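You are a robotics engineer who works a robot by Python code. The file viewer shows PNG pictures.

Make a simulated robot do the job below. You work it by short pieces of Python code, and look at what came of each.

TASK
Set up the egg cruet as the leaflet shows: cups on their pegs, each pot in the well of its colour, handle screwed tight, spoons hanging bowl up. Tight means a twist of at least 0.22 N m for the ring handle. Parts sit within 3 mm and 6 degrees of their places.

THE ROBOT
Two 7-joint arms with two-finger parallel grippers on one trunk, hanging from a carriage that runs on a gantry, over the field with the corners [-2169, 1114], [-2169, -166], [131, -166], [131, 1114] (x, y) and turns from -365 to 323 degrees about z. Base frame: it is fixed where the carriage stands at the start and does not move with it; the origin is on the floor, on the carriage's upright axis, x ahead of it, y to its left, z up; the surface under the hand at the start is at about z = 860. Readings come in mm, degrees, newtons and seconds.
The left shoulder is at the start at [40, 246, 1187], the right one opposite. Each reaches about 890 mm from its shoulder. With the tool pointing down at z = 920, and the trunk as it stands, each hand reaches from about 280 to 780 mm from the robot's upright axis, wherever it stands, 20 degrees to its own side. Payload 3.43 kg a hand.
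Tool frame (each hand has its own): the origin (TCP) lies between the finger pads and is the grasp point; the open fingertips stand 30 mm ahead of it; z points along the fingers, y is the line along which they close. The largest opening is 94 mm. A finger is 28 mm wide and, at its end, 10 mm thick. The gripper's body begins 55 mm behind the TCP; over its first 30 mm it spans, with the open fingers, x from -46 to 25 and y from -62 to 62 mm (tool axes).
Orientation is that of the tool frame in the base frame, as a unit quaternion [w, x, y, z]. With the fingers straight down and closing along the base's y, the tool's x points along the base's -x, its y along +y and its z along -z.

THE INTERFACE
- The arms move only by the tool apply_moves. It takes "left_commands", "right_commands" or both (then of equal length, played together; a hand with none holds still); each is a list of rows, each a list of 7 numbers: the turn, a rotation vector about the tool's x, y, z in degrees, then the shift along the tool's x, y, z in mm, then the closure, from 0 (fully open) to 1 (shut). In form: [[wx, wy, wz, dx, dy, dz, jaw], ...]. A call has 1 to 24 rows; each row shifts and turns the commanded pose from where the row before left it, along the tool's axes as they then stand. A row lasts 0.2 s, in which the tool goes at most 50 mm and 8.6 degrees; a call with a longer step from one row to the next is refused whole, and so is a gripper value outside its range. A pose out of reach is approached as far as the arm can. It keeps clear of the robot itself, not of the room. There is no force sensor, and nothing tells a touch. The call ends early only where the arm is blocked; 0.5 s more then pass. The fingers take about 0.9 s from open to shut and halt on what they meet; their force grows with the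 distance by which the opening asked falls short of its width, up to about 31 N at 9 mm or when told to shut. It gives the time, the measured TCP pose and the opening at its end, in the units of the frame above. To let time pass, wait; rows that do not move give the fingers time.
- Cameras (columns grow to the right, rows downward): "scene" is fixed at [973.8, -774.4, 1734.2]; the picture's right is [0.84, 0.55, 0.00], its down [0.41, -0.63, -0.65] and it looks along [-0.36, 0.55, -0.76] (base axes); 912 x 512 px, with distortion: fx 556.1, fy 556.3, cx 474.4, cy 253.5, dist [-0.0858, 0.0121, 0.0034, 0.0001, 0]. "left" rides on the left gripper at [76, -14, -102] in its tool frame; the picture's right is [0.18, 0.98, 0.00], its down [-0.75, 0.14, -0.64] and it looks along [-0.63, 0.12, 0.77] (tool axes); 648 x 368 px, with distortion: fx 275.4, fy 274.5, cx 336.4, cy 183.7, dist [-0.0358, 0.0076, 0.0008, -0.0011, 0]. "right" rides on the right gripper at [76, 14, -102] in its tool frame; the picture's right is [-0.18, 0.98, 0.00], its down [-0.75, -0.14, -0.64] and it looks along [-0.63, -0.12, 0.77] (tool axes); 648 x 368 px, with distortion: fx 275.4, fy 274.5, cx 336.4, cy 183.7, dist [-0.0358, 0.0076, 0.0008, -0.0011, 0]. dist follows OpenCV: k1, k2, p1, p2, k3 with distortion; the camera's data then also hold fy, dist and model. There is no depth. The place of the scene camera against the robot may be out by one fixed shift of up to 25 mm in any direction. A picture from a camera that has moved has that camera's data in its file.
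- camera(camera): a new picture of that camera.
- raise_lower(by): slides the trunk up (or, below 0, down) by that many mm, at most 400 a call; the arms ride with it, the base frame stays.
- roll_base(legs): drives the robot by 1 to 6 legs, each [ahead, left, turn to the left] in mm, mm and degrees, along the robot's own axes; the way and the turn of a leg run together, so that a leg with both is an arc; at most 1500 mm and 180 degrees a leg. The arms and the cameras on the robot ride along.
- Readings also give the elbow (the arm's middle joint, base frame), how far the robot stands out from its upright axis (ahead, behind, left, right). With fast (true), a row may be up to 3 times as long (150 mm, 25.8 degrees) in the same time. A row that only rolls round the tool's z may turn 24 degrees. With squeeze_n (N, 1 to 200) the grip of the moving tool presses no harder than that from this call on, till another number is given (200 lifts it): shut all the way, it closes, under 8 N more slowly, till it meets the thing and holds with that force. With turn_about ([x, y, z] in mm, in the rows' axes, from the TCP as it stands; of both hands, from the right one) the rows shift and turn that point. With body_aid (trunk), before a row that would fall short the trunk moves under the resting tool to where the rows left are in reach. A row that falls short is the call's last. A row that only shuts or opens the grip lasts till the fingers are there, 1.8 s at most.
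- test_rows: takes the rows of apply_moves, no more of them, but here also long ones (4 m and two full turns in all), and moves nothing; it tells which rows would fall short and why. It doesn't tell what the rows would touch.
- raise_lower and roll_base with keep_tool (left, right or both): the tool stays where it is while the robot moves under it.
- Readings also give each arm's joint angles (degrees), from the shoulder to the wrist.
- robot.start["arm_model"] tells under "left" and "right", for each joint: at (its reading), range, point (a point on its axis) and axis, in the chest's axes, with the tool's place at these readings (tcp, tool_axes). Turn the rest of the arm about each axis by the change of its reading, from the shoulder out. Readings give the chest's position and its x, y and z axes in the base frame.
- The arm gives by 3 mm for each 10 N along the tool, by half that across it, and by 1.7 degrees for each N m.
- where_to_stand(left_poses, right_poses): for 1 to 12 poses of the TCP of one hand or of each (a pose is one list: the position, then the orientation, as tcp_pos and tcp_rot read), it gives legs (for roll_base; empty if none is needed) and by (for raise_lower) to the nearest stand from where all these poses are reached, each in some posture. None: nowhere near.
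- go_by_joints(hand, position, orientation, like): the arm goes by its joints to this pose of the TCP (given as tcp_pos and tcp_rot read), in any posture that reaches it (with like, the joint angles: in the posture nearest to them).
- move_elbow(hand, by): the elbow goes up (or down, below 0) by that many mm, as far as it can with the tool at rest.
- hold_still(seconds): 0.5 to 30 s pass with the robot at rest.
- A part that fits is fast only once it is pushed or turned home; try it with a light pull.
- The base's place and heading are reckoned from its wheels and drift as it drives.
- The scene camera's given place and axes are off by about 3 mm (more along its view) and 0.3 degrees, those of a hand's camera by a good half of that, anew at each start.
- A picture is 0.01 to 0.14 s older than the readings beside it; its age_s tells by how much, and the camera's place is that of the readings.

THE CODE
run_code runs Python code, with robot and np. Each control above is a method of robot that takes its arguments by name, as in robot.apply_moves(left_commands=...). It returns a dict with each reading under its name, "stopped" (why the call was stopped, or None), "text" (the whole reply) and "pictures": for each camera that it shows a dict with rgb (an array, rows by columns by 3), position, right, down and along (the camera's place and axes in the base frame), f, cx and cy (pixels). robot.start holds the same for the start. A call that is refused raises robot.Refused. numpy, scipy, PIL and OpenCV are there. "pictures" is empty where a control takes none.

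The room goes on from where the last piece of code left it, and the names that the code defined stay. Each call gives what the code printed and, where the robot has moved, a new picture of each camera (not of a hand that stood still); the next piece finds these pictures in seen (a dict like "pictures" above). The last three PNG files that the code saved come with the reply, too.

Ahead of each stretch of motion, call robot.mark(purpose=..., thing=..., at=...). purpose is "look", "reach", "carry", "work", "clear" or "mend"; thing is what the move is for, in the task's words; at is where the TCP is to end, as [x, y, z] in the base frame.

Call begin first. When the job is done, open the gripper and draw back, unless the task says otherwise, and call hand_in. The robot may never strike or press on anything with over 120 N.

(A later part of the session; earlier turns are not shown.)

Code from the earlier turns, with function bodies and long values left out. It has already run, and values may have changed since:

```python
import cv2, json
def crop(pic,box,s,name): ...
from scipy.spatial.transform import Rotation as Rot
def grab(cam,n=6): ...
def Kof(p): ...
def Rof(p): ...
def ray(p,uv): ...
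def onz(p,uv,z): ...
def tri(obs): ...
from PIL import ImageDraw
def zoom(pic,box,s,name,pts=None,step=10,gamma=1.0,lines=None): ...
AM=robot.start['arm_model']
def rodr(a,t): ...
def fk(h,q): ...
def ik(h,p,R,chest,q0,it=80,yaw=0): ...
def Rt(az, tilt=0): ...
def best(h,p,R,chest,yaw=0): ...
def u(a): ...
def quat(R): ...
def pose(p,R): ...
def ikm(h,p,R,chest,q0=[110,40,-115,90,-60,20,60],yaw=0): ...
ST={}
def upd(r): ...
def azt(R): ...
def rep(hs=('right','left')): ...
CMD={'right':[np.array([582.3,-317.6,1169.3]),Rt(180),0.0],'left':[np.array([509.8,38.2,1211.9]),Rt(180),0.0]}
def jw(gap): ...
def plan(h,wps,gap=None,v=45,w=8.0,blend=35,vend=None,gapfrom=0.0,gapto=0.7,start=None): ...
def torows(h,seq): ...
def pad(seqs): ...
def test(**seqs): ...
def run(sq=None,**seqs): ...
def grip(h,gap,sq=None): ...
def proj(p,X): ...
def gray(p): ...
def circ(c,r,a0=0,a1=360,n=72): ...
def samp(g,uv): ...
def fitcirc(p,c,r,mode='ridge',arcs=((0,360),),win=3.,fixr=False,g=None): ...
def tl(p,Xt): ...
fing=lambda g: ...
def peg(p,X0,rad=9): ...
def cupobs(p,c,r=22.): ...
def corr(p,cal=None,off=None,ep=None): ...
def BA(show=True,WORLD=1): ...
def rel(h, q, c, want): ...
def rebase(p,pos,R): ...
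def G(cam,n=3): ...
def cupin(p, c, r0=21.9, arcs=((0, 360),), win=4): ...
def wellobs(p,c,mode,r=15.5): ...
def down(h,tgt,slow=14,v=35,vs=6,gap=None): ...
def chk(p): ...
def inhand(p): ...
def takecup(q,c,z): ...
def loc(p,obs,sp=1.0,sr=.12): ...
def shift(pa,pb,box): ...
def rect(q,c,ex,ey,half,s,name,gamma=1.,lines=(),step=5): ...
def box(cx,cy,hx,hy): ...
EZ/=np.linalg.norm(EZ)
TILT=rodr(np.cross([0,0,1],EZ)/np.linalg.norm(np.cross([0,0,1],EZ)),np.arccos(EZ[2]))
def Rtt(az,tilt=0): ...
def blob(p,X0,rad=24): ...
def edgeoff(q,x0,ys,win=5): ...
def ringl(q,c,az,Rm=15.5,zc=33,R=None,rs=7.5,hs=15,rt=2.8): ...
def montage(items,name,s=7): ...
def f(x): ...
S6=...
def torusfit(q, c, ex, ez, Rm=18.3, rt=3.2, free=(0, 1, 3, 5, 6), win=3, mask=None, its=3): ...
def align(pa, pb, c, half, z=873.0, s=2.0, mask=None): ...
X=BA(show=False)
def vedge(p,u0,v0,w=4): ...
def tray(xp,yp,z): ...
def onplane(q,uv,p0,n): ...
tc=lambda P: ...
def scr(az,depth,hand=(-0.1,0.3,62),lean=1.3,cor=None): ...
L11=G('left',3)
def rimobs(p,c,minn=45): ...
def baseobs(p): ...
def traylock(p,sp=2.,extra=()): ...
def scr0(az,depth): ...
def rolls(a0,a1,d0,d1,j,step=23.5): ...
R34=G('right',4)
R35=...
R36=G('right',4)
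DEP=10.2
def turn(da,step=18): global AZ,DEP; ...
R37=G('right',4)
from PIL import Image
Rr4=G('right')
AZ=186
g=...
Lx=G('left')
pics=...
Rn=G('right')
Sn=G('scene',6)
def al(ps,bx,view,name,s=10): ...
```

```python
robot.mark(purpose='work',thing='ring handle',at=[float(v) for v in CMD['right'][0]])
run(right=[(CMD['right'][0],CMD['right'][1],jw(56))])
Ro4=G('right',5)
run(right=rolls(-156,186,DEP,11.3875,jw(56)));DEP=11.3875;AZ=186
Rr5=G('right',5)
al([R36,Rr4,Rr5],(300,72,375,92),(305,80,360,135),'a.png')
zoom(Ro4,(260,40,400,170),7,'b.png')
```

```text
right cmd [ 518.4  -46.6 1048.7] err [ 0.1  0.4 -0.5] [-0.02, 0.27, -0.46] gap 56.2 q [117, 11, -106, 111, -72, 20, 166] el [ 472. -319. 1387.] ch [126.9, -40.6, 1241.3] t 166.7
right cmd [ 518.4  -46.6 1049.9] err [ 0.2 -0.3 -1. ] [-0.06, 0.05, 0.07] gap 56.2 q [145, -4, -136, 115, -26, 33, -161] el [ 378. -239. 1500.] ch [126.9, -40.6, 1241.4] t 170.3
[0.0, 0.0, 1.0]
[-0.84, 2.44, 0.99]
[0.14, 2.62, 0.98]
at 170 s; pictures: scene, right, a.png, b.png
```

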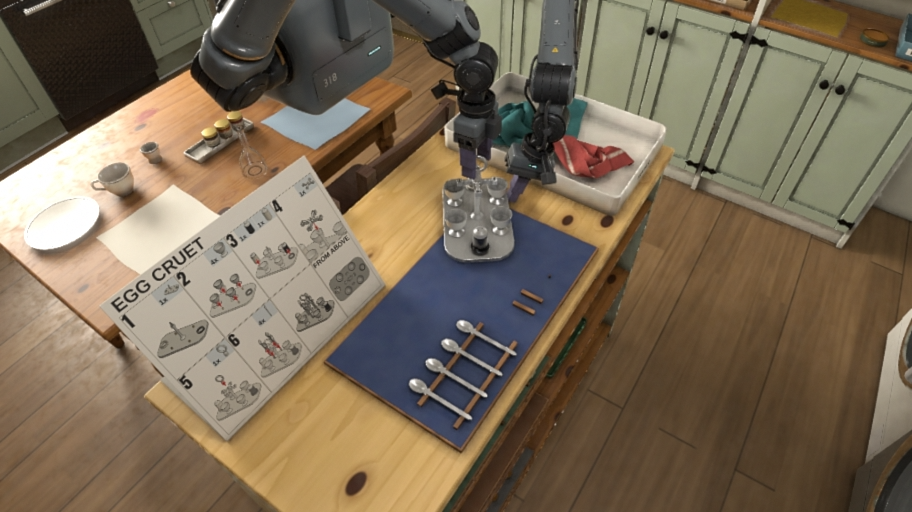

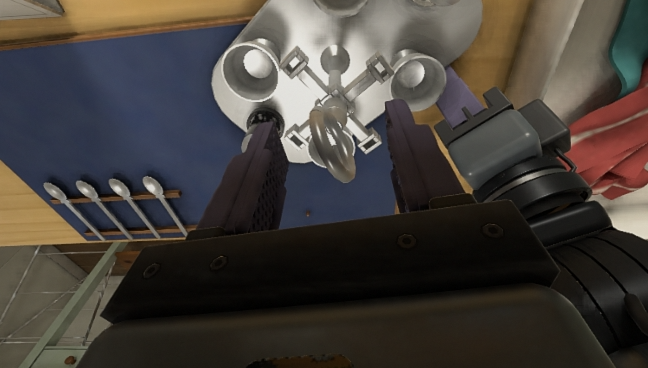

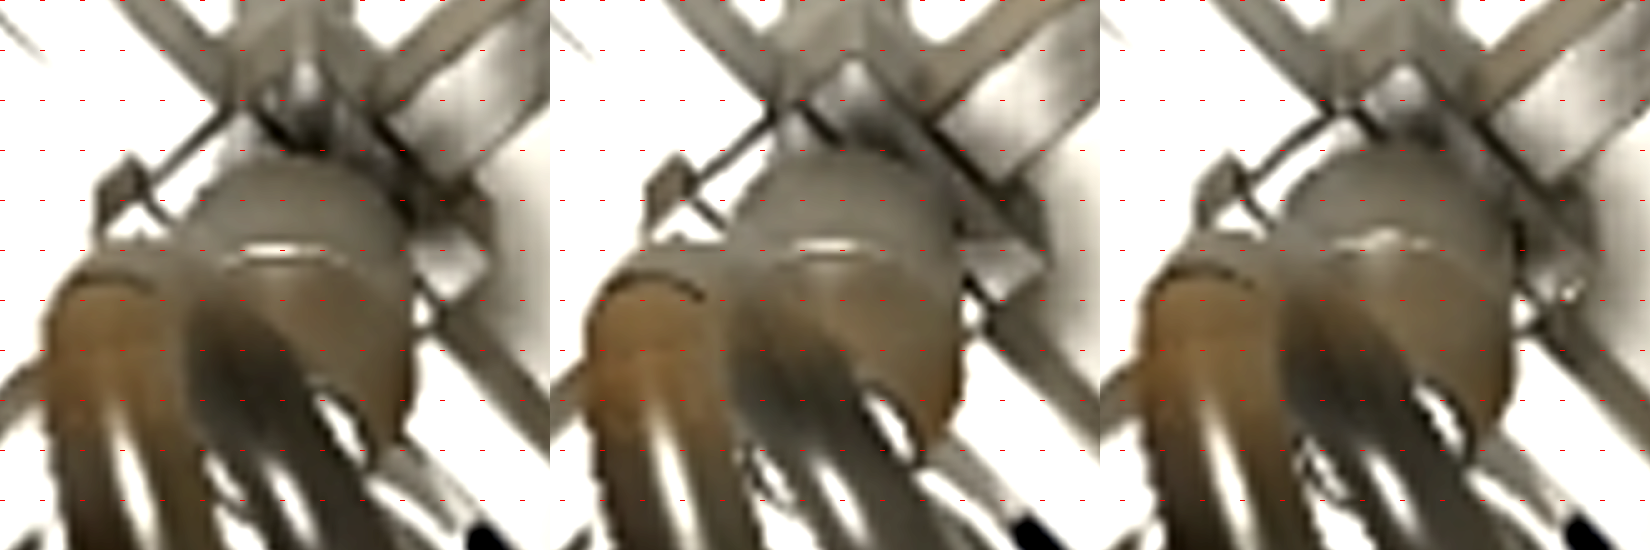

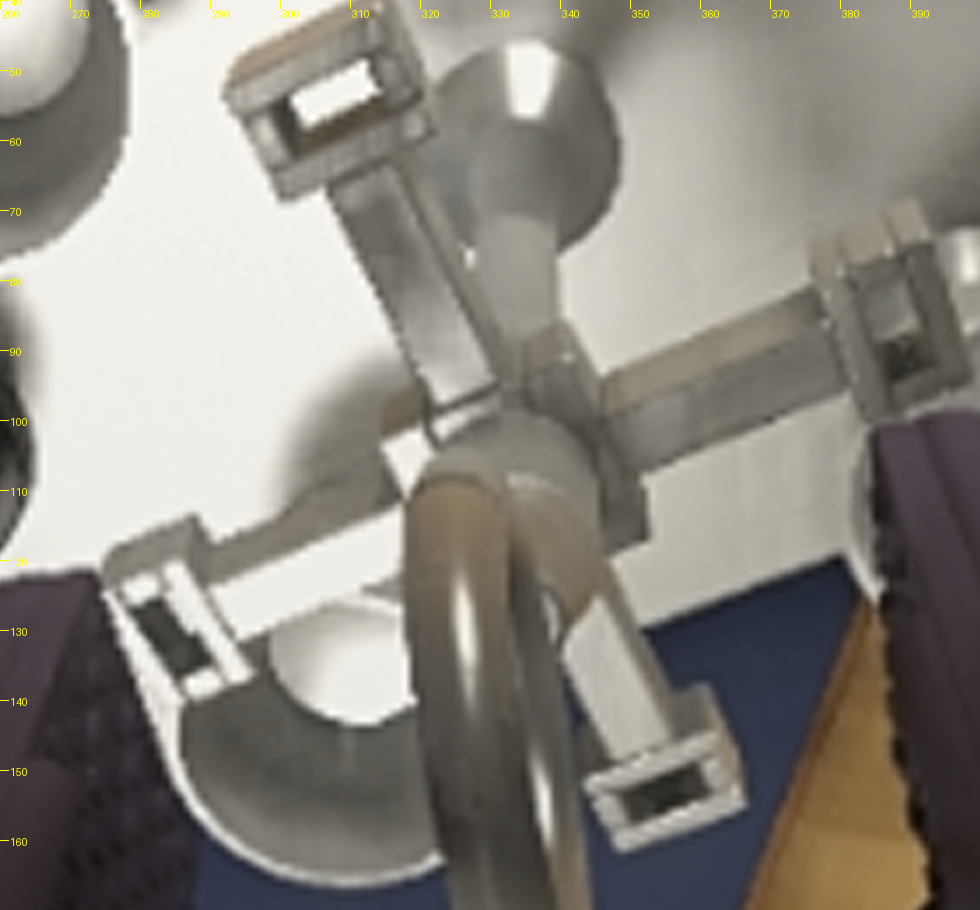

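```python
for a,b,n in [(R34,R36,'34-36'),(R36,Rr4,'36-4'),(Rr4,Rr5,'4-5')]:
    print(n,'slotL',shift(a,b,(276,42,310,80)),'slotR',shift(a,b,(362,48,394,86)),'slotBR',shift(a,b,(356,128,382,156)),'base',shift(a,b,(317,42,352,72)),'ringL',shift(a,b,(307,107,325,130)),'ringtop',shift(a,b,(314,150,356,185)),'sock',shift(a,b,(326,102,340,112)))
zoom(Rr5,(290,80,380,200),8,'a.png');zoom(Rr4,(290,80,380,200),8,'b.png')
Sr5=G('scene',8);zoom(Sr5,(455,145,505,205),14,'c.png',step=5)
```

```text
34-36 slotL [0.45, 0.8, 0.97] slotR [1.19, 1.48, 0.98] slotBR [0.52, 1.79, 0.99] base [0.83, 0.41, 0.99] ringL [2.49, 0.64, 0.91] ringtop [-0.41, 0.88, 0.87] sock [1.09, 3.81, 0.66]
36-4 slotL [-1.1, 2.33, 0.97] slotR [-0.59, 2.32, 0.98] slotBR [-0.67, 2.41, 0.99] base [-0.66, 1.36, 0.99] ringL [-1.63, 2.75, 0.99] ringtop [-0.9, 1.87, 0.92] sock [-0.21, 4.38, 0.44]
4-5 slotL [0.94, 0.25, 0.98] slotR [1.07, 0.16, 0.98] slotBR [1.03, 0.26, 0.99] base [0.72, 0.24, 0.99] ringL [1.28, -0.38, 0.97] ringtop [1.25, -0.17, 0.9] sock [0.69, -0.25, 0.8]
at 170 s; pictures: a.png, b.png, c.png
```

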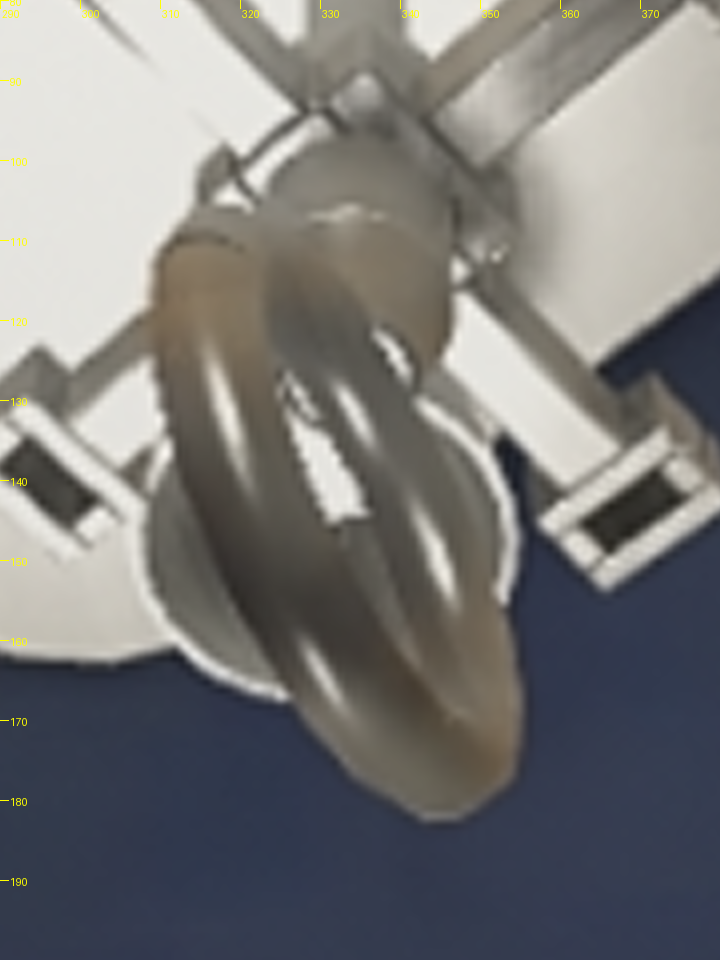

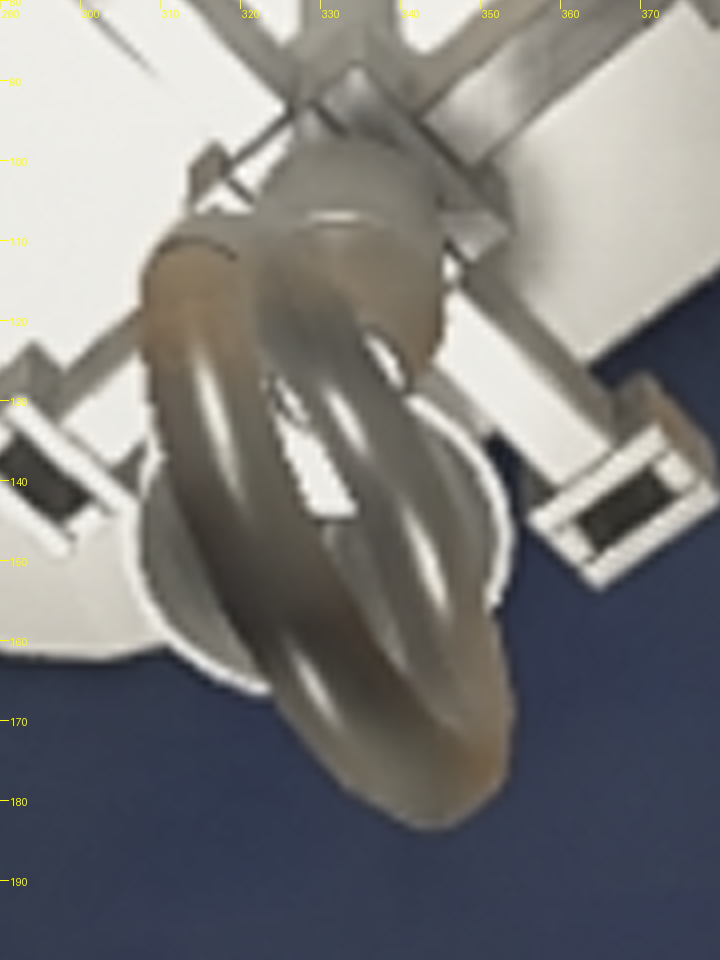

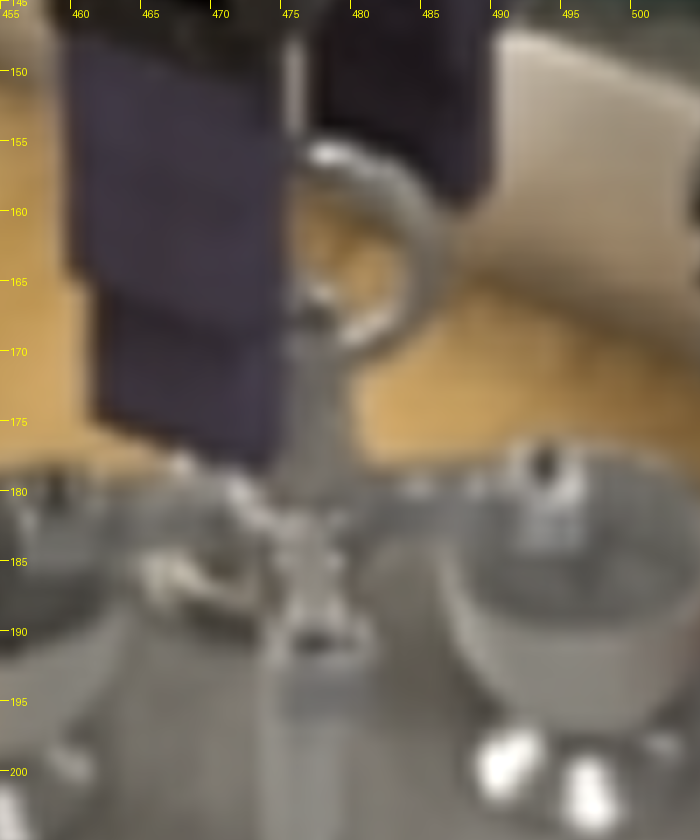

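```python
robot.mark(purpose='work',thing='ring handle',at=[float(v) for v in CMD['right'][0]])
grip('right',0,sq=9);AZ=186
g=ST['r']['right_finger_gap'];print('gap after close',g)
while AZ>-150 and g<7.2:
    g=turn(min(54,AZ+156));print(AZ,g)
Lx=G('left');print('tray',shift(L11,Lx,(380,85,450,150)))
Rn2=G('right');zoom(Rn2,(260,40,400,170),7,'b.png')
```

```text
right cmd [ 518.4  -46.6 1049.9] err [ 0.3 -0.2 -1.1] [-0.06, 0.05, 0.07] gap 6.7 q [145, -4, -136, 115, -26, 33, -161] el [ 378. -239. 1500.] ch [126.9, -40.6, 1241.4] t 174.1
gap after close 6.7
right cmd [ 518.4  -46.6 1049.7] err [ 1.2  0.5 -0. ] [-0.4, 0.15, 0.97] gap 6.8 q [140, 0, -130, 114, -37, 32, -112] el [ 402. -262. 1487.] ch [127.2, -40.6, 1241.5] t 175.1
132 6.8
right cmd [ 518.4  -46.6 1049.6] err [-0.1  2.9 -0.9] [0.15, -0.09, 0.39] gap 24.8 q [134, 4, -124, 114, -46, 29, -61] el [ 423. -283. 1466.] ch [126.5, -39.3, 1241.2] t 176.3
78 24.8
tray [1.25, -2.46, 1.0]
at 176 s; pictures: scene, right, b.png
```

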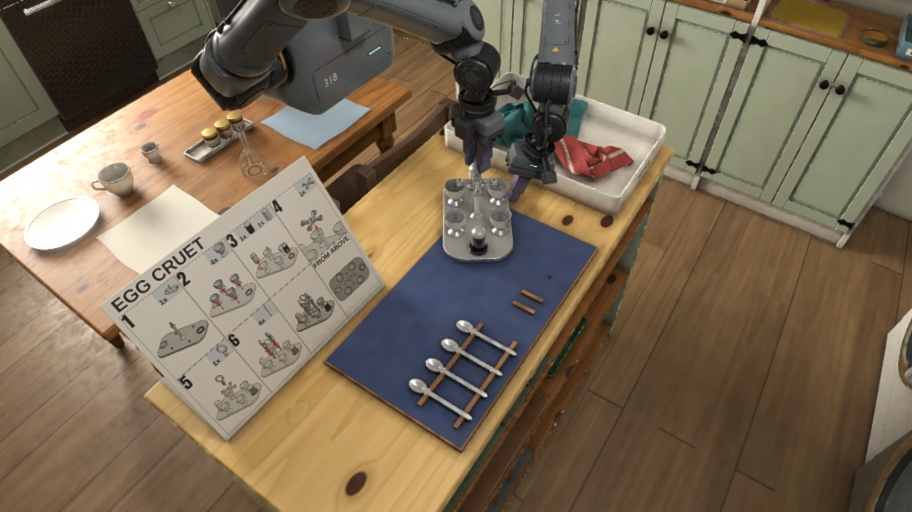

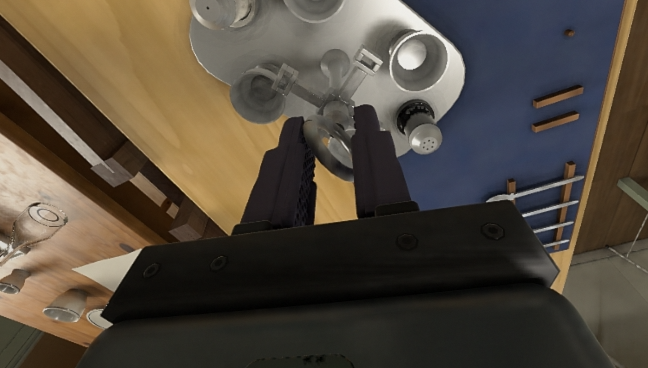

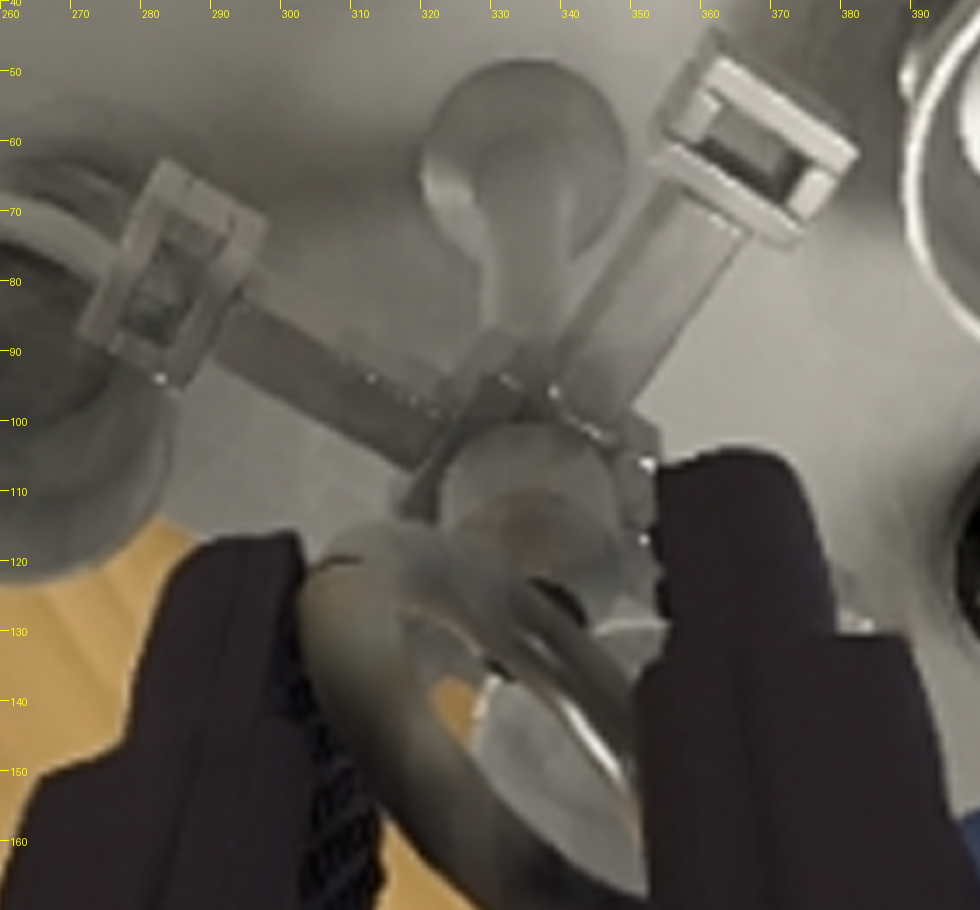

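```python
Sq=G('scene',8)
for nm,bx in [('black pot',(468,224,490,256)),('tray end',(440,240,515,265)),('cupL',(444,208,467,238)),('cupR',(488,205,514,236)),('cupFL',(442,178,465,206)),('cupFR',(486,176,508,204)),('slot',(472,186,483,197))]:
    print(nm,shift(Sr5,Sq,bx),shift(S6,Sq,bx))
print('left vs L11: board',shift(L11,Lx,(290,0,360,70)),'finger',shift(L11,Lx,(300,105,378,160)),'cup',shift(L11,Lx,(380,85,450,150)),'col',shift(L11,Lx,(500,0,570,65)))
zoom(Lx,(290,40,460,180),6,'a.png');zoom(L11,(290,40,460,180),6,'b.png')
q=corr(Rn2)
print(ST['r']['left_tcp_pos'],ST['r']['right_tcp_pos'])
zoom(Sq,(435,140,535,270),7,'c.png')
```

```text
black pot [-1.48, 0.12, 0.99] [-1.54, -0.2, 0.98]
tray end [-1.13, 0.02, 0.98] [-1.14, -0.29, 0.98]
cupL [-0.72, -0.37, 0.95] [-0.72, -0.49, 0.94]
cupR [-0.69, 0.46, 0.98] [-0.61, 0.25, 0.93]
cupFL [0.47, -0.42, 0.96] [0.43, -0.61, 0.9]
cupFR [0.46, 0.43, 0.96] [0.43, 0.2, 0.91]
slot [-0.68, -0.01, 0.81] [-0.51, -0.14, 0.48]
left vs L11: board [2.02, -0.86, 0.99] finger [0.15, 0.19, 0.99] cup [1.25, -2.46, 1.0] col [1.51, 1.51, 0.95]
[555.8, 60.4, 899.1] [518.3, -43.7, 1048.7]
at 176 s; pictures: a.png, b.png, c.png
```

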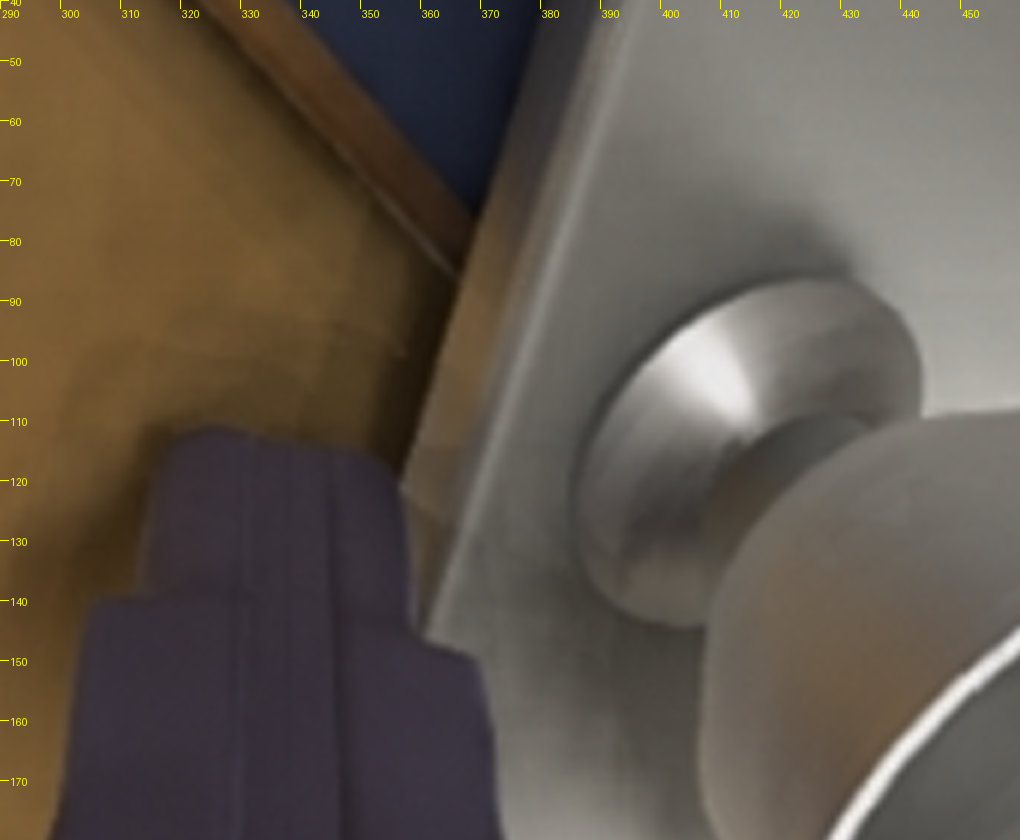

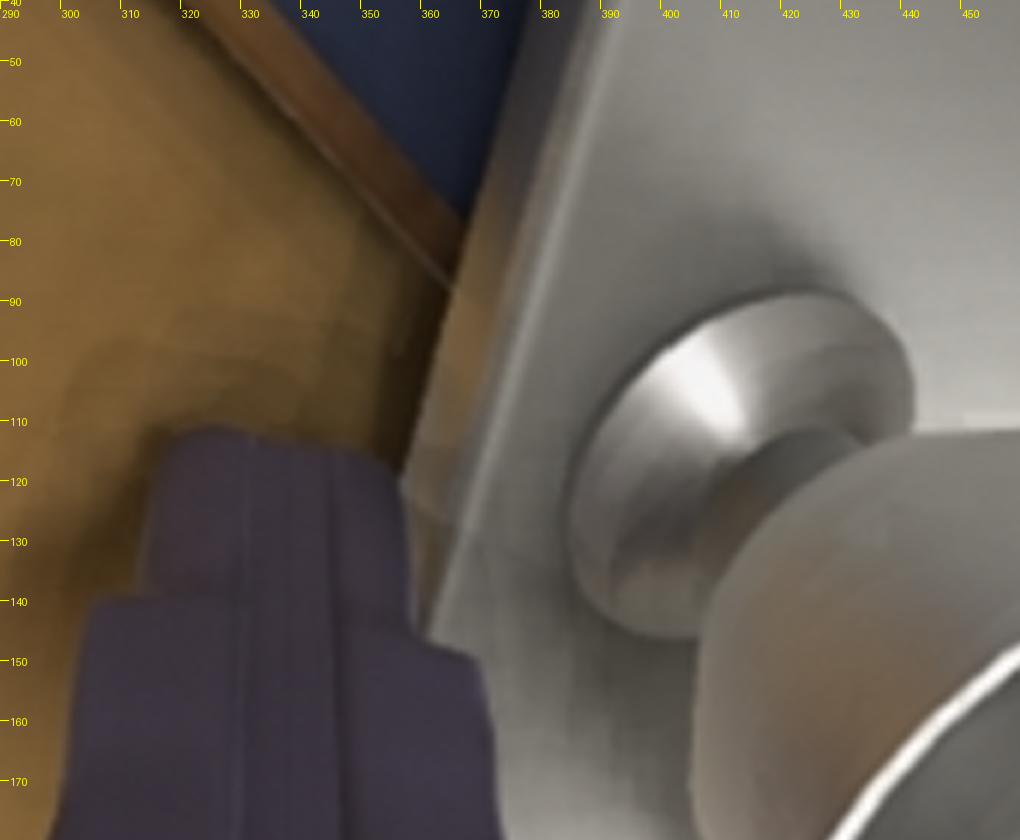

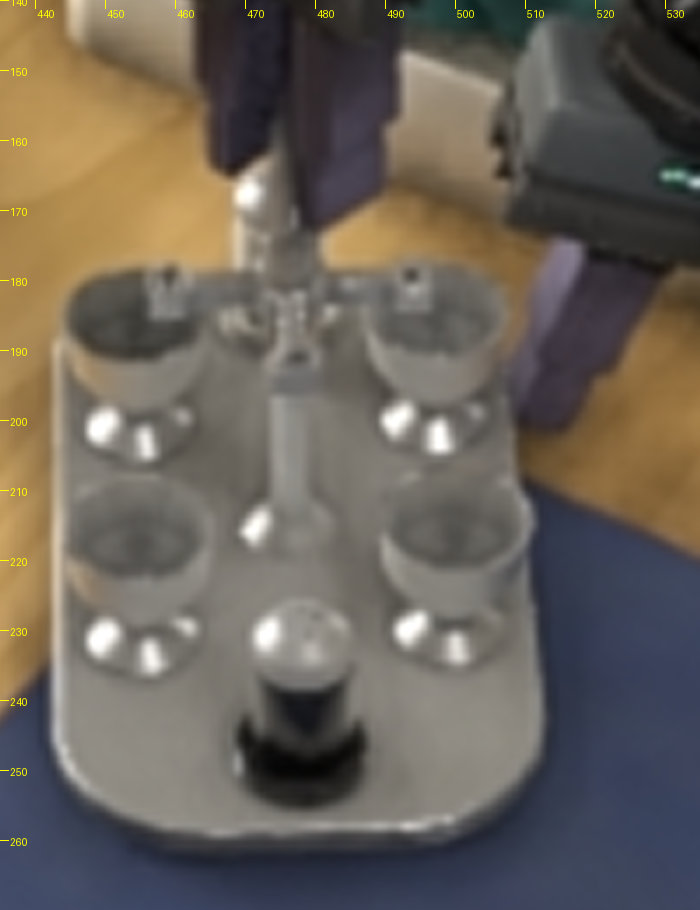

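```python
import time
TA=35.3
CT=X['tip']-11*EZ
def slot(az): return CT+TILT@u(az)*36
HOLD=np.array([6,0,22.])
BW={1:np.array([654,-300.5,886.]),2:np.array([654,-348.5,886.]),3:np.array([654,-396.3,885.5]),4:np.array([654,-443.8,885.])}
def pickp(i,t=45,up=0):
    R=Rt(180,-t);return BW[i]-R@HOLD+[0,0,up],R
def placep(az,t=45,up=0):
    R=Rtt(az+180,90-t);return slot(az)+EZ*(21+up)-R@HOLD,R
print(AM['right']['range'],AM['left']['range'])
def bst(h,p,R,ch,yaw):
    out=[]
    for q0 in ([110,40,-110,90,-50,30,60],[110,40,-110,90,-50,30,-60],[60,40,-60,80,0,0,120],[60,40,-60,80,0,0,-120]):
        r=ik(h,p,R,np.array(ch,float),q0,it=45,yaw=yaw)
        if r[1]<1.5: out.append(r)
    return max(out,key=lambda r:r[2]) if out else None
t0=time.time()
for ch,yaw in [((60,-160,1300),-20),((60,-160,1300),-35),((120,-160,1300),-25),((60,-160,1380),-25),((0,-160,1300),-15)]:
    s=''
    for h,nm,(p,R) in [('left','p1',pickp(1)),('left','p2',pickp(2)),('left','35',placep(TA)),('left','125',placep(TA+90)),('right','p3',pickp(3)),('right','p4',pickp(4)),('right','215',placep(TA+180)),('right','305',placep(TA+270))]:
        r=bst(h,p,R,ch,yaw);s+=f' {h[0]}{nm}:'+('--' if r is None else f'{r[2]:.0f}')
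    print(ch,yaw,s,round(time.time()-t0))
```

```text
[[-66.0, 170.0], [-23.0, 147.0], [-147.0, 147.0], [2.0, 144.0], [-84.0, 84.0], [-115.0, 115.0], [-172.0, 172.0]] [[-66.0, 170.0], [-23.0, 147.0], [-147.0, 147.0], [2.0, 144.0], [-84.0, 84.0], [-115.0, 115.0], [-172.0, 172.0]]
(60, -160, 1300) -20  lp1:33 lp2:33 l35:0 l125:-- rp3:47 rp4:52 r215:23 r305:1 1
(60, -160, 1300) -35  lp1:27 lp2:27 l35:-- l125:-- rp3:26 rp4:30 r215:12 r305:-- 3
(120, -160, 1300) -25  lp1:23 lp2:23 l35:-- l125:-- rp3:48 rp4:52 r215:18 r305:3 4
(60, -160, 1380) -25  lp1:40 lp2:37 l35:3 l125:7 rp3:36 rp4:40 r215:24 r305:-- 5
(0, -160, 1300) -15  lp1:33 lp2:24 l35:9 l125:12 rp3:46 rp4:50 r215:26 r305:-- 6
at 176 s; pictures: none, as the robot has not moved
```

```python
LA=np.array([455,-299,865.]);LB=np.array([455,-694,865.]);LC=np.array([310,-299,1130.])
def dleaf(P):
    P=np.atleast_2d(P);e1=LB-LA;e2=LC-LA
    a=np.clip((P-LA)@e1/(e1@e1),0,1);b=np.clip((P-LA)@e2/(e2@e2),0,1)
    return np.linalg.norm(P-(LA+a[:,None]*e1+b[:,None]*e2),axis=1)
def armclear(pts,p):
    ch=np.vstack([pts,p]);return min(dleaf(np.linspace(ch[i],ch[i+1],8)).min() for i in range(len(ch)-1))
POS=[('left','p1',pickp(1)),('left','p2',pickp(2)),('left','35',placep(TA)),('left','35u',placep(TA,up=100)),('left','125',placep(TA+90)),('left','125u',placep(TA+90,up=100)),('right','p3',pickp(3)),('right','p4',pickp(4)),('right','215',placep(TA+180)),('right','215u',placep(TA+180,up=100)),('right','305',placep(TA+270)),('right','305u',placep(TA+270,up=100))]
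res=[];t0=time.time()
def bst2(h,p,R,ch,yaw):
    out=[]
    for q0 in ([110,40,-110,90,-50,30,60],[60,40,-60,80,0,0,-60]):
        r=ik(h,p,R,np.array(ch,float),q0,it=35,yaw=yaw)
        if r[1]<1.5: out.append(r)
    return max(out,key=lambda r:r[2]) if out else None
for ch,yaw in [((x,y,z),w) for x in (30,80,125) for y in (-160,) for z in (1280,1360) for w in (0,-10,-20)]:
    s='';ms=[]
    for h,nm,(p,R) in POS:
        r=bst2(h,p,R,ch,yaw);s+=f' {h[0]}{nm}:'+('--' if r is None else f'{r[2]:.0f}'+(f'/{armclear(r[3],p):.0f}' if nm[0]=='p' else ''))
    print(ch,yaw,s)
print(time.time()-t0)
```

```text
(30, -160, 1280) 0  lp1:13/131 lp2:4/131 l35:5 l35u:0 l125:17 l125u:13 rp3:44/69 rp4:43/61 r215:26 r215u:22 r305:27 r305u:31
(30, -160, 1280) -10  lp1:26/131 lp2:17/131 l35:8 l35u:6 l125:9 l125u:5 rp3:46/48 rp4:45/44 r215:24 r215u:24 r305:14 r305u:16
(30, -160, 1280) -20  lp1:24/131 lp2:28/131 l35:3 l35u:2 l125:3 l125u:-- rp3:42/32 rp4:46/33 r215:22 r215u:20 r305:-- r305u:1
(30, -160, 1360) 0  lp1:10/131 lp2:-- l35:4 l35u:5 l125:23 l125u:15 rp3:43/86 rp4:42/81 r215:32 r215u:25 r305:23 r305u:28
(30, -160, 1360) -10  lp1:24/131 lp2:14/131 l35:11 l35u:7 l125:16 l125u:8 rp3:45/65 rp4:44/61 r215:34 r215u:23 r305:10 r305u:14
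(30, -160, 1360) -20  lp1:36/131 lp2:28/131 l35:7 l35u:2 l125:10 l125u:1 rp3:39/47 rp4:43/44 r215:25 r215u:21 r305:-- r305u:--
(80, -160, 1280) 0  lp1:16/131 lp2:8/131 l35:5 l35u:4 l125:8 l125u:3 rp3:36/83 rp4:36/14 r215:19 r215u:16 r305:33 r305u:38
(80, -160, 1280) -10  lp1:26/131 lp2:19/131 l35:4 l35u:4 l125:1 l125u:-- rp3:44/60 rp4:44/54 r215:21 r215u:22 r305:21 r305u:24
(80, -160, 1280) -20  lp1:23/131 lp2:25/131 l35:0 l35u:0 l125:-- l125u:-- rp3:46/42 rp4:45/37 r215:22 r215u:19 r305:6 r305u:9
(80, -160, 1360) 0  lp1:14/131 lp2:5/131 l35:9 l35u:4 l125:15 l125u:6 rp3:41/5 rp4:46/0 r215:26 r215u:19 r305:29 r305u:34
(80, -160, 1360) -10  lp1:26/131 lp2:17/131 l35:3 l35u:4 l125:9 l125u:-- rp3:43/76 rp4:43/72 r215:32 r215u:21 r305:18 r305u:22
(80, -160, 1360) -20  lp1:34/131 lp2:30/131 l35:0 l35u:0 l125:4 l125u:-- rp3:44/56 rp4:44/53 r215:27 r215u:20 r305:2 r305u:6
(125, -160, 1280) 0  lp1:18/131 lp2:10/131 l35:7 l35u:8 l125:0 l125u:-- rp3:28/95 rp4:28/11 r215:14 r215u:10 r305:37 r305u:41
(125, -160, 1280) -10  lp1:25/131 lp2:20/131 l35:5 l35u:7 l125:-- l125u:-- rp3:35/72 rp4:35/64 r215:18 r215u:16 r305:27 r305u:29
(125, -160, 1280) -20  lp1:21/131 lp2:23/131 l35:1 l35u:4 l125:-- l125u:-- rp3:44/50 rp4:44/45 r215:19 r215u:17 r305:12 r305u:15
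(125, -160, 1360) 0  lp1:17/131 lp2:8/131 l35:6 l35u:8 l125:8 l125u:-- rp3:38/113 rp4:38/6 r215:21 r215u:13 r305:33 r305u:39
(125, -160, 1360) -10  lp1:28/131 lp2:19/131 l35:3 l35u:5 l125:3 l125u:-- rp3:41/87 rp4:42/5 r215:26 r215u:19 r305:24 r305u:27
(125, -160, 1360) -20  lp1:33/131 lp2:30/131 l35:0 l35u:1 l125:-- l125u:-- rp3:42/64 rp4:42/61 r215:29 r215u:17 r305:9 r305u:13
14.290492296218872
at 176 s; pictures: none, as the robot has not moved
```

```python
def ikc(h,p,R,chest,q0,yaw,it=5,gain=3.):
    Rc=rodr([0,0,1],np.radians(yaw));p=Rc.T@(np.array(p)-chest);R=Rc.T@R
    rg=np.array(AM[h]['range']);q=np.array(q0,float)
    for k in range(it):
        pp,RR,pts,axs=fk(h,q)
        e=np.r_[(p-pp)/200,Rot.from_matrix(R@RR.T).as_rotvec()]
        J=np.r_[np.cross(axs,pp-pts).T/200,axs.T];Ji=J.T@np.linalg.inv(J@J.T+1e-3*np.eye(6))
        g=np.exp(-(q-rg[:,0])/10)-np.exp(-(rg[:,1]-q)/10)
        dq=np.degrees(Ji@e)+((np.eye(7)-Ji@J)@g*gain if k<it-2 else 0)
        q=np.clip(q+dq*min(1,15/max(1e-9,abs(dq).max())),rg[:,0],rg[:,1])
    pp,RR,pts,_=fk(h,q)
    return q,np.linalg.norm(p-pp)+np.degrees(Rot.from_matrix(R@RR.T).magnitude()),min((q-rg[:,0]).min(),(rg[:,1]-q).min()),pts@Rc.T+chest
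def sim(h,q,ch,yaw,legs,start,show=True):
    ch=np.array(ch,float);st=start;out=[]
    for nm,wps in legs:
        rows=plan(h,wps,start=st);mm=99;ee=0;cc=999
        for p,R,j in rows:
            q,e,m,pts=ikc(h,p,R,ch,q,yaw);mm=min(mm,m);ee=max(ee,e);cc=min(cc,armclear(pts,p))
        st=rows[-1];out.append((nm,mm,ee,cc))
        if show: print(f'  {nm}: n{len(rows)} margin {mm:.0f} err {ee:.1f} leaf {cc:.0f} q',np.round(q).astype(int).tolist(),'el',np.round(pts[3]),'wr',np.round(pts[5]))
    return out
def fkw(h,q,ch,yaw):
    Rc=rodr([0,0,1],np.radians(yaw));p,R,_,_=fk(h,q);return Rc@p+ch,Rc@R
ch0=np.array([127,-40.5,1241.])
qR=ikc('right',np.array([518,-47,1120.]),Rt(90),ch0,ST['r']['right_joint angles'],0,it=20)[0];print(qR)
for ch,yaw in [((60,-160,1380),0),((60,-160,1380),-8),((100,-100,1380),0),((30,-160,1400),-10)]:
    print(ch,yaw);p,R=fkw('right',qR,np.array(ch),yaw)
    sim('right',qR,ch,yaw,[('p4',[pickp(4,up=90),pickp(4)]),('305',[pickp(4,up=90),placep(TA+270,up=110),placep(TA+270)]),('p3',[placep(TA+270,up=60),pickp(3,up=90),pickp(3)]),('215',[pickp(3,up=90),placep(TA+180,up=110),placep(TA+180)])],(p,R,0))
```

```text
[ 141.2    7.4 -120.7  112.3  -49.1   38.8  -74.7]
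(60, -160, 1380) 0
  p4: n16 margin 0 err 324.6 leaf 192 q [109, 23, -147, 103, 4, -29, -172] el [ 410. -520. 1461.] wr [ 539. -316. 1191.]
  305: n18 margin 0 err 316.6 leaf 197 q [88, 8, -119, 67, -34, 47, -139] el [ 439. -424. 1354.] wr [ 627. -200. 1158.]
  p3: n17 margin 0 err 271.2 leaf 190 q [106, 14, -147, 100, -3, -35, -172] el [ 428. -469. 1444.] wr [ 521. -272. 1154.]
  215: n25 margin 0 err 263.3 leaf 152 q [83, 12, -114, 114, -38, -55, -45] el [ 433. -451. 1326.] wr [ 362. -155. 1155.]
(60, -160, 1380) -8
  p4: n17 margin 0 err 304.0 leaf 191 q [106, 9, -147, 95, 4, -26, -172] el [ 389. -490. 1449.] wr [ 529. -308. 1169.]
  305: n18 margin 0 err 296.0 leaf 197 q [88, -6, -123, 55, -34, 54, -141] el [ 404. -395. 1349.] wr [ 627. -200. 1158.]
  p3: n17 margin 0 err 249.5 leaf 187 q [103, 2, -147, 92, -3, -30, -172] el [ 399. -453. 1430.] wr [ 517. -275. 1137.]
  215: n25 margin 0 err 242.1 leaf 139 q [81, 7, -112, 109, -35, -51, -53] el [ 394. -467. 1314.] wr [ 362. -155. 1155.]
(100, -100, 1380) 0
  p4: n16 margin 0 err 354.1 leaf 192 q [114, 42, -147, 108, 7, -21, -172] el [ 391. -560. 1462.] wr [ 576. -357. 1226.]
  305: n18 margin 0 err 349.0 leaf 197 q [91, 20, -121, 84, -32, 41, -139] el [ 468. -435. 1369.] wr [ 627. -200. 1158.]
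  p3: n17 margin 0 err 345.3 leaf 192 q [112, 30, -147, 111, 6, -30, -172] el [ 429. -500. 1471.] wr [ 552. -280. 1210.]
  215: n25 margin 0 err 336.5 leaf 153 q [87, 20, -122, 126, -31, -61, -47] el [ 466. -436. 1344.] wr [ 362. -155. 1155.]
(30, -160, 1400) -10
  p4: n17 margin 0 err 284.1 leaf 177 q [99, 4, -147, 82, 3, -21, -172] el [ 359. -476. 1430.] wr [ 534. -316. 1156.]
  305: n18 margin 0 err 278.0 leaf 197 q [82, -17, -132, 33, -30, 67, -141] el [ 353. -341. 1334.] wr [ 627. -200. 1158.]
  p3: n17 margin 0 err 238.3 leaf 189 q [97, -1, -147, 80, -3, -24, -172] el [ 365. -444. 1415.] wr [ 523. -281. 1132.]
  215: n25 margin 0 err 233.9 leaf 122 q [76, 7, -110, 101, -29, -47, -66] el [ 346. -476. 1305.] wr [ 362. -155. 1155.]
at 176 s; pictures: none, as the robot has not moved
```

```python
def allsol(h,p,R,ch,yaw):
    out=[]
    for q0 in ([110,40,-110,90,-50,30,100],[110,40,-110,90,-50,30,-100],[60,40,-60,80,0,0,120],[60,40,-60,80,0,0,-120],[60,40,-60,80,40,-40,0],[130,10,-130,80,0,60,0]):
        r=ik(h,p,R,np.array(ch,float),q0,it=60,yaw=yaw)
        if r[1]<1.5 and not any(abs(r[0]-o[0]).max()<12 for o in out): out.append(r)
    return out
ch,yaw=(50,-160,1370),-8
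for h,nm,(p,R) in POS:
    for r in allsol(h,p,R,ch,yaw): print(h,nm,'m%.0f'%r[2],'leaf%.0f'%armclear(r[3],p),np.round(r[0]).astype(int).tolist(),'el',np.round(r[3][3]),'wr',np.round(r[3][5]))
```

```text
left p1 m22 leaf131 [58, -1, -92, 59, -30, -62, 123] el [ 403.    3. 1190.] wr [ 508. -301. 1040.]
left p1 m0 leaf131 [82, -22, -145, 54, -47, -24, -172] el [ 401. -107. 1302.] wr [ 508. -300. 1040.]
left p1 m24 leaf131 [50, 1, -83, 61, -12, -66, 99] el [ 381.   17. 1155.] wr [ 508. -301. 1040.]
left p1 m19 leaf94 [36, -4, -67, 60, 26, -63, 50] el [ 322.   -4. 1106.] wr [ 508. -301. 1040.]
left p2 m13 leaf131 [56, -10, -89, 47, -23, -61, 114] el [ 381.  -48. 1187.] wr [ 508. -349. 1040.]
left p2 m14 leaf129 [51, -9, -83, 49, -9, -64, 96] el [ 368.  -39. 1164.] wr [ 508. -349. 1040.]
left p2 m12 leaf94 [42, -11, -73, 48, 15, -63, 66] el [ 336.  -46. 1135.] wr [ 508. -349. 1040.]
left 35 m10 leaf332 [90, 29, -121, 62, -74, 58, 162] el [ 450.  173. 1352.] wr [ 672.   65. 1156.]
left 35 m1 leaf332 [102, 27, -146, 74, -31, 67, -167] el [ 449.  172. 1408.] wr [ 672.   65. 1156.]
left 35u m5 leaf359 [103, 32, -123, 72, -77, 63, 167] el [ 440.  195. 1420.] wr [ 671.   66. 1256.]
left 35u m1 leaf359 [115, 30, -146, 82, -38, 71, -166] el [ 428.  190. 1474.] wr [ 671.   66. 1256.]
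left 125 m15 leaf315 [69, 78, -104, 129, -15, -16, -109] el [ 258.  388. 1326.] wr [ 407.  110. 1152.]
left 125 m15 leaf315 [39, 78, -71, 129, -21, -17, -112] el [ 239.  390. 1299.] wr [ 407.  110. 1152.]
left 125u m6 leaf334 [87, 84, -102, 138, -33, -13, -94] el [ 234.  400. 1360.] wr [ 406.  111. 1252.]
left 125u m6 leaf334 [51, 84, -64, 138, -37, -13, -95] el [ 229.  400. 1339.] wr [ 406.  111. 1252.]
left 125u m6 leaf334 [66, 84, -80, 138, -35, -13, -95] el [ 231.  400. 1348.] wr [ 406.  111. 1252.]
right p3 m43 leaf76 [65, 34, -104, 84, -14, -40, 106] el [ 296. -610. 1238.] wr [ 508. -396. 1040.]
right p3 m59 leaf31 [52, 36, -84, 84, -14, -42, 91] el [ 261. -612. 1190.] wr [ 508. -396. 1040.]
right p3 m43 leaf8 [19, 20, -34, 84, -7, -49, 38] el [ 170. -523. 1071.] wr [ 508. -396. 1040.]
right p4 m43 leaf70 [65, 39, -104, 84, -12, -35, 103] el [ 279. -633. 1244.] wr [ 508. -444. 1039.]
right p4 m60 leaf36 [52, 40, -84, 84, -14, -38, 89] el [ 247. -633. 1200.] wr [ 508. -444. 1039.]
right p4 m47 leaf11 [19, 24, -31, 84, -14, -45, 43] el [ 166. -549. 1080.] wr [ 508. -444. 1039.]
right 215 m12 leaf125 [-3, -11, -48, 109, 28, -67, 150] el [  71. -324. 1041.] wr [ 362. -155. 1155.]
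right 215 m34 leaf117 [73, 11, -102, 108, -39, -53, -63] el [ 369. -487. 1262.] wr [ 362. -155. 1155.]
right 215 m35 leaf13 [43, 14, -75, 109, -36, -63, -99] el [ 281. -495. 1131.] wr [ 362. -155. 1155.]
right 215u m17 leaf82 [19, -6, -62, 116, 53, -86, 149] el [ 184. -364. 1058.] wr [ 361. -154. 1255.]
right 215u m28 leaf198 [96, 5, -104, 115, -54, -41, -32] el [ 391. -456. 1399.] wr [ 361. -154. 1255.]
right 305 m16 leaf221 [89, -7, -124, 53, -32, 57, -139] el [ 394. -389. 1344.] wr [ 627. -200. 1158.]
right 305u m21 leaf270 [99, -2, -118, 63, -35, 58, -134] el [ 393. -415. 1409.] wr [ 626. -199. 1258.]
at 176 s; pictures: none, as the robot has not moved
```

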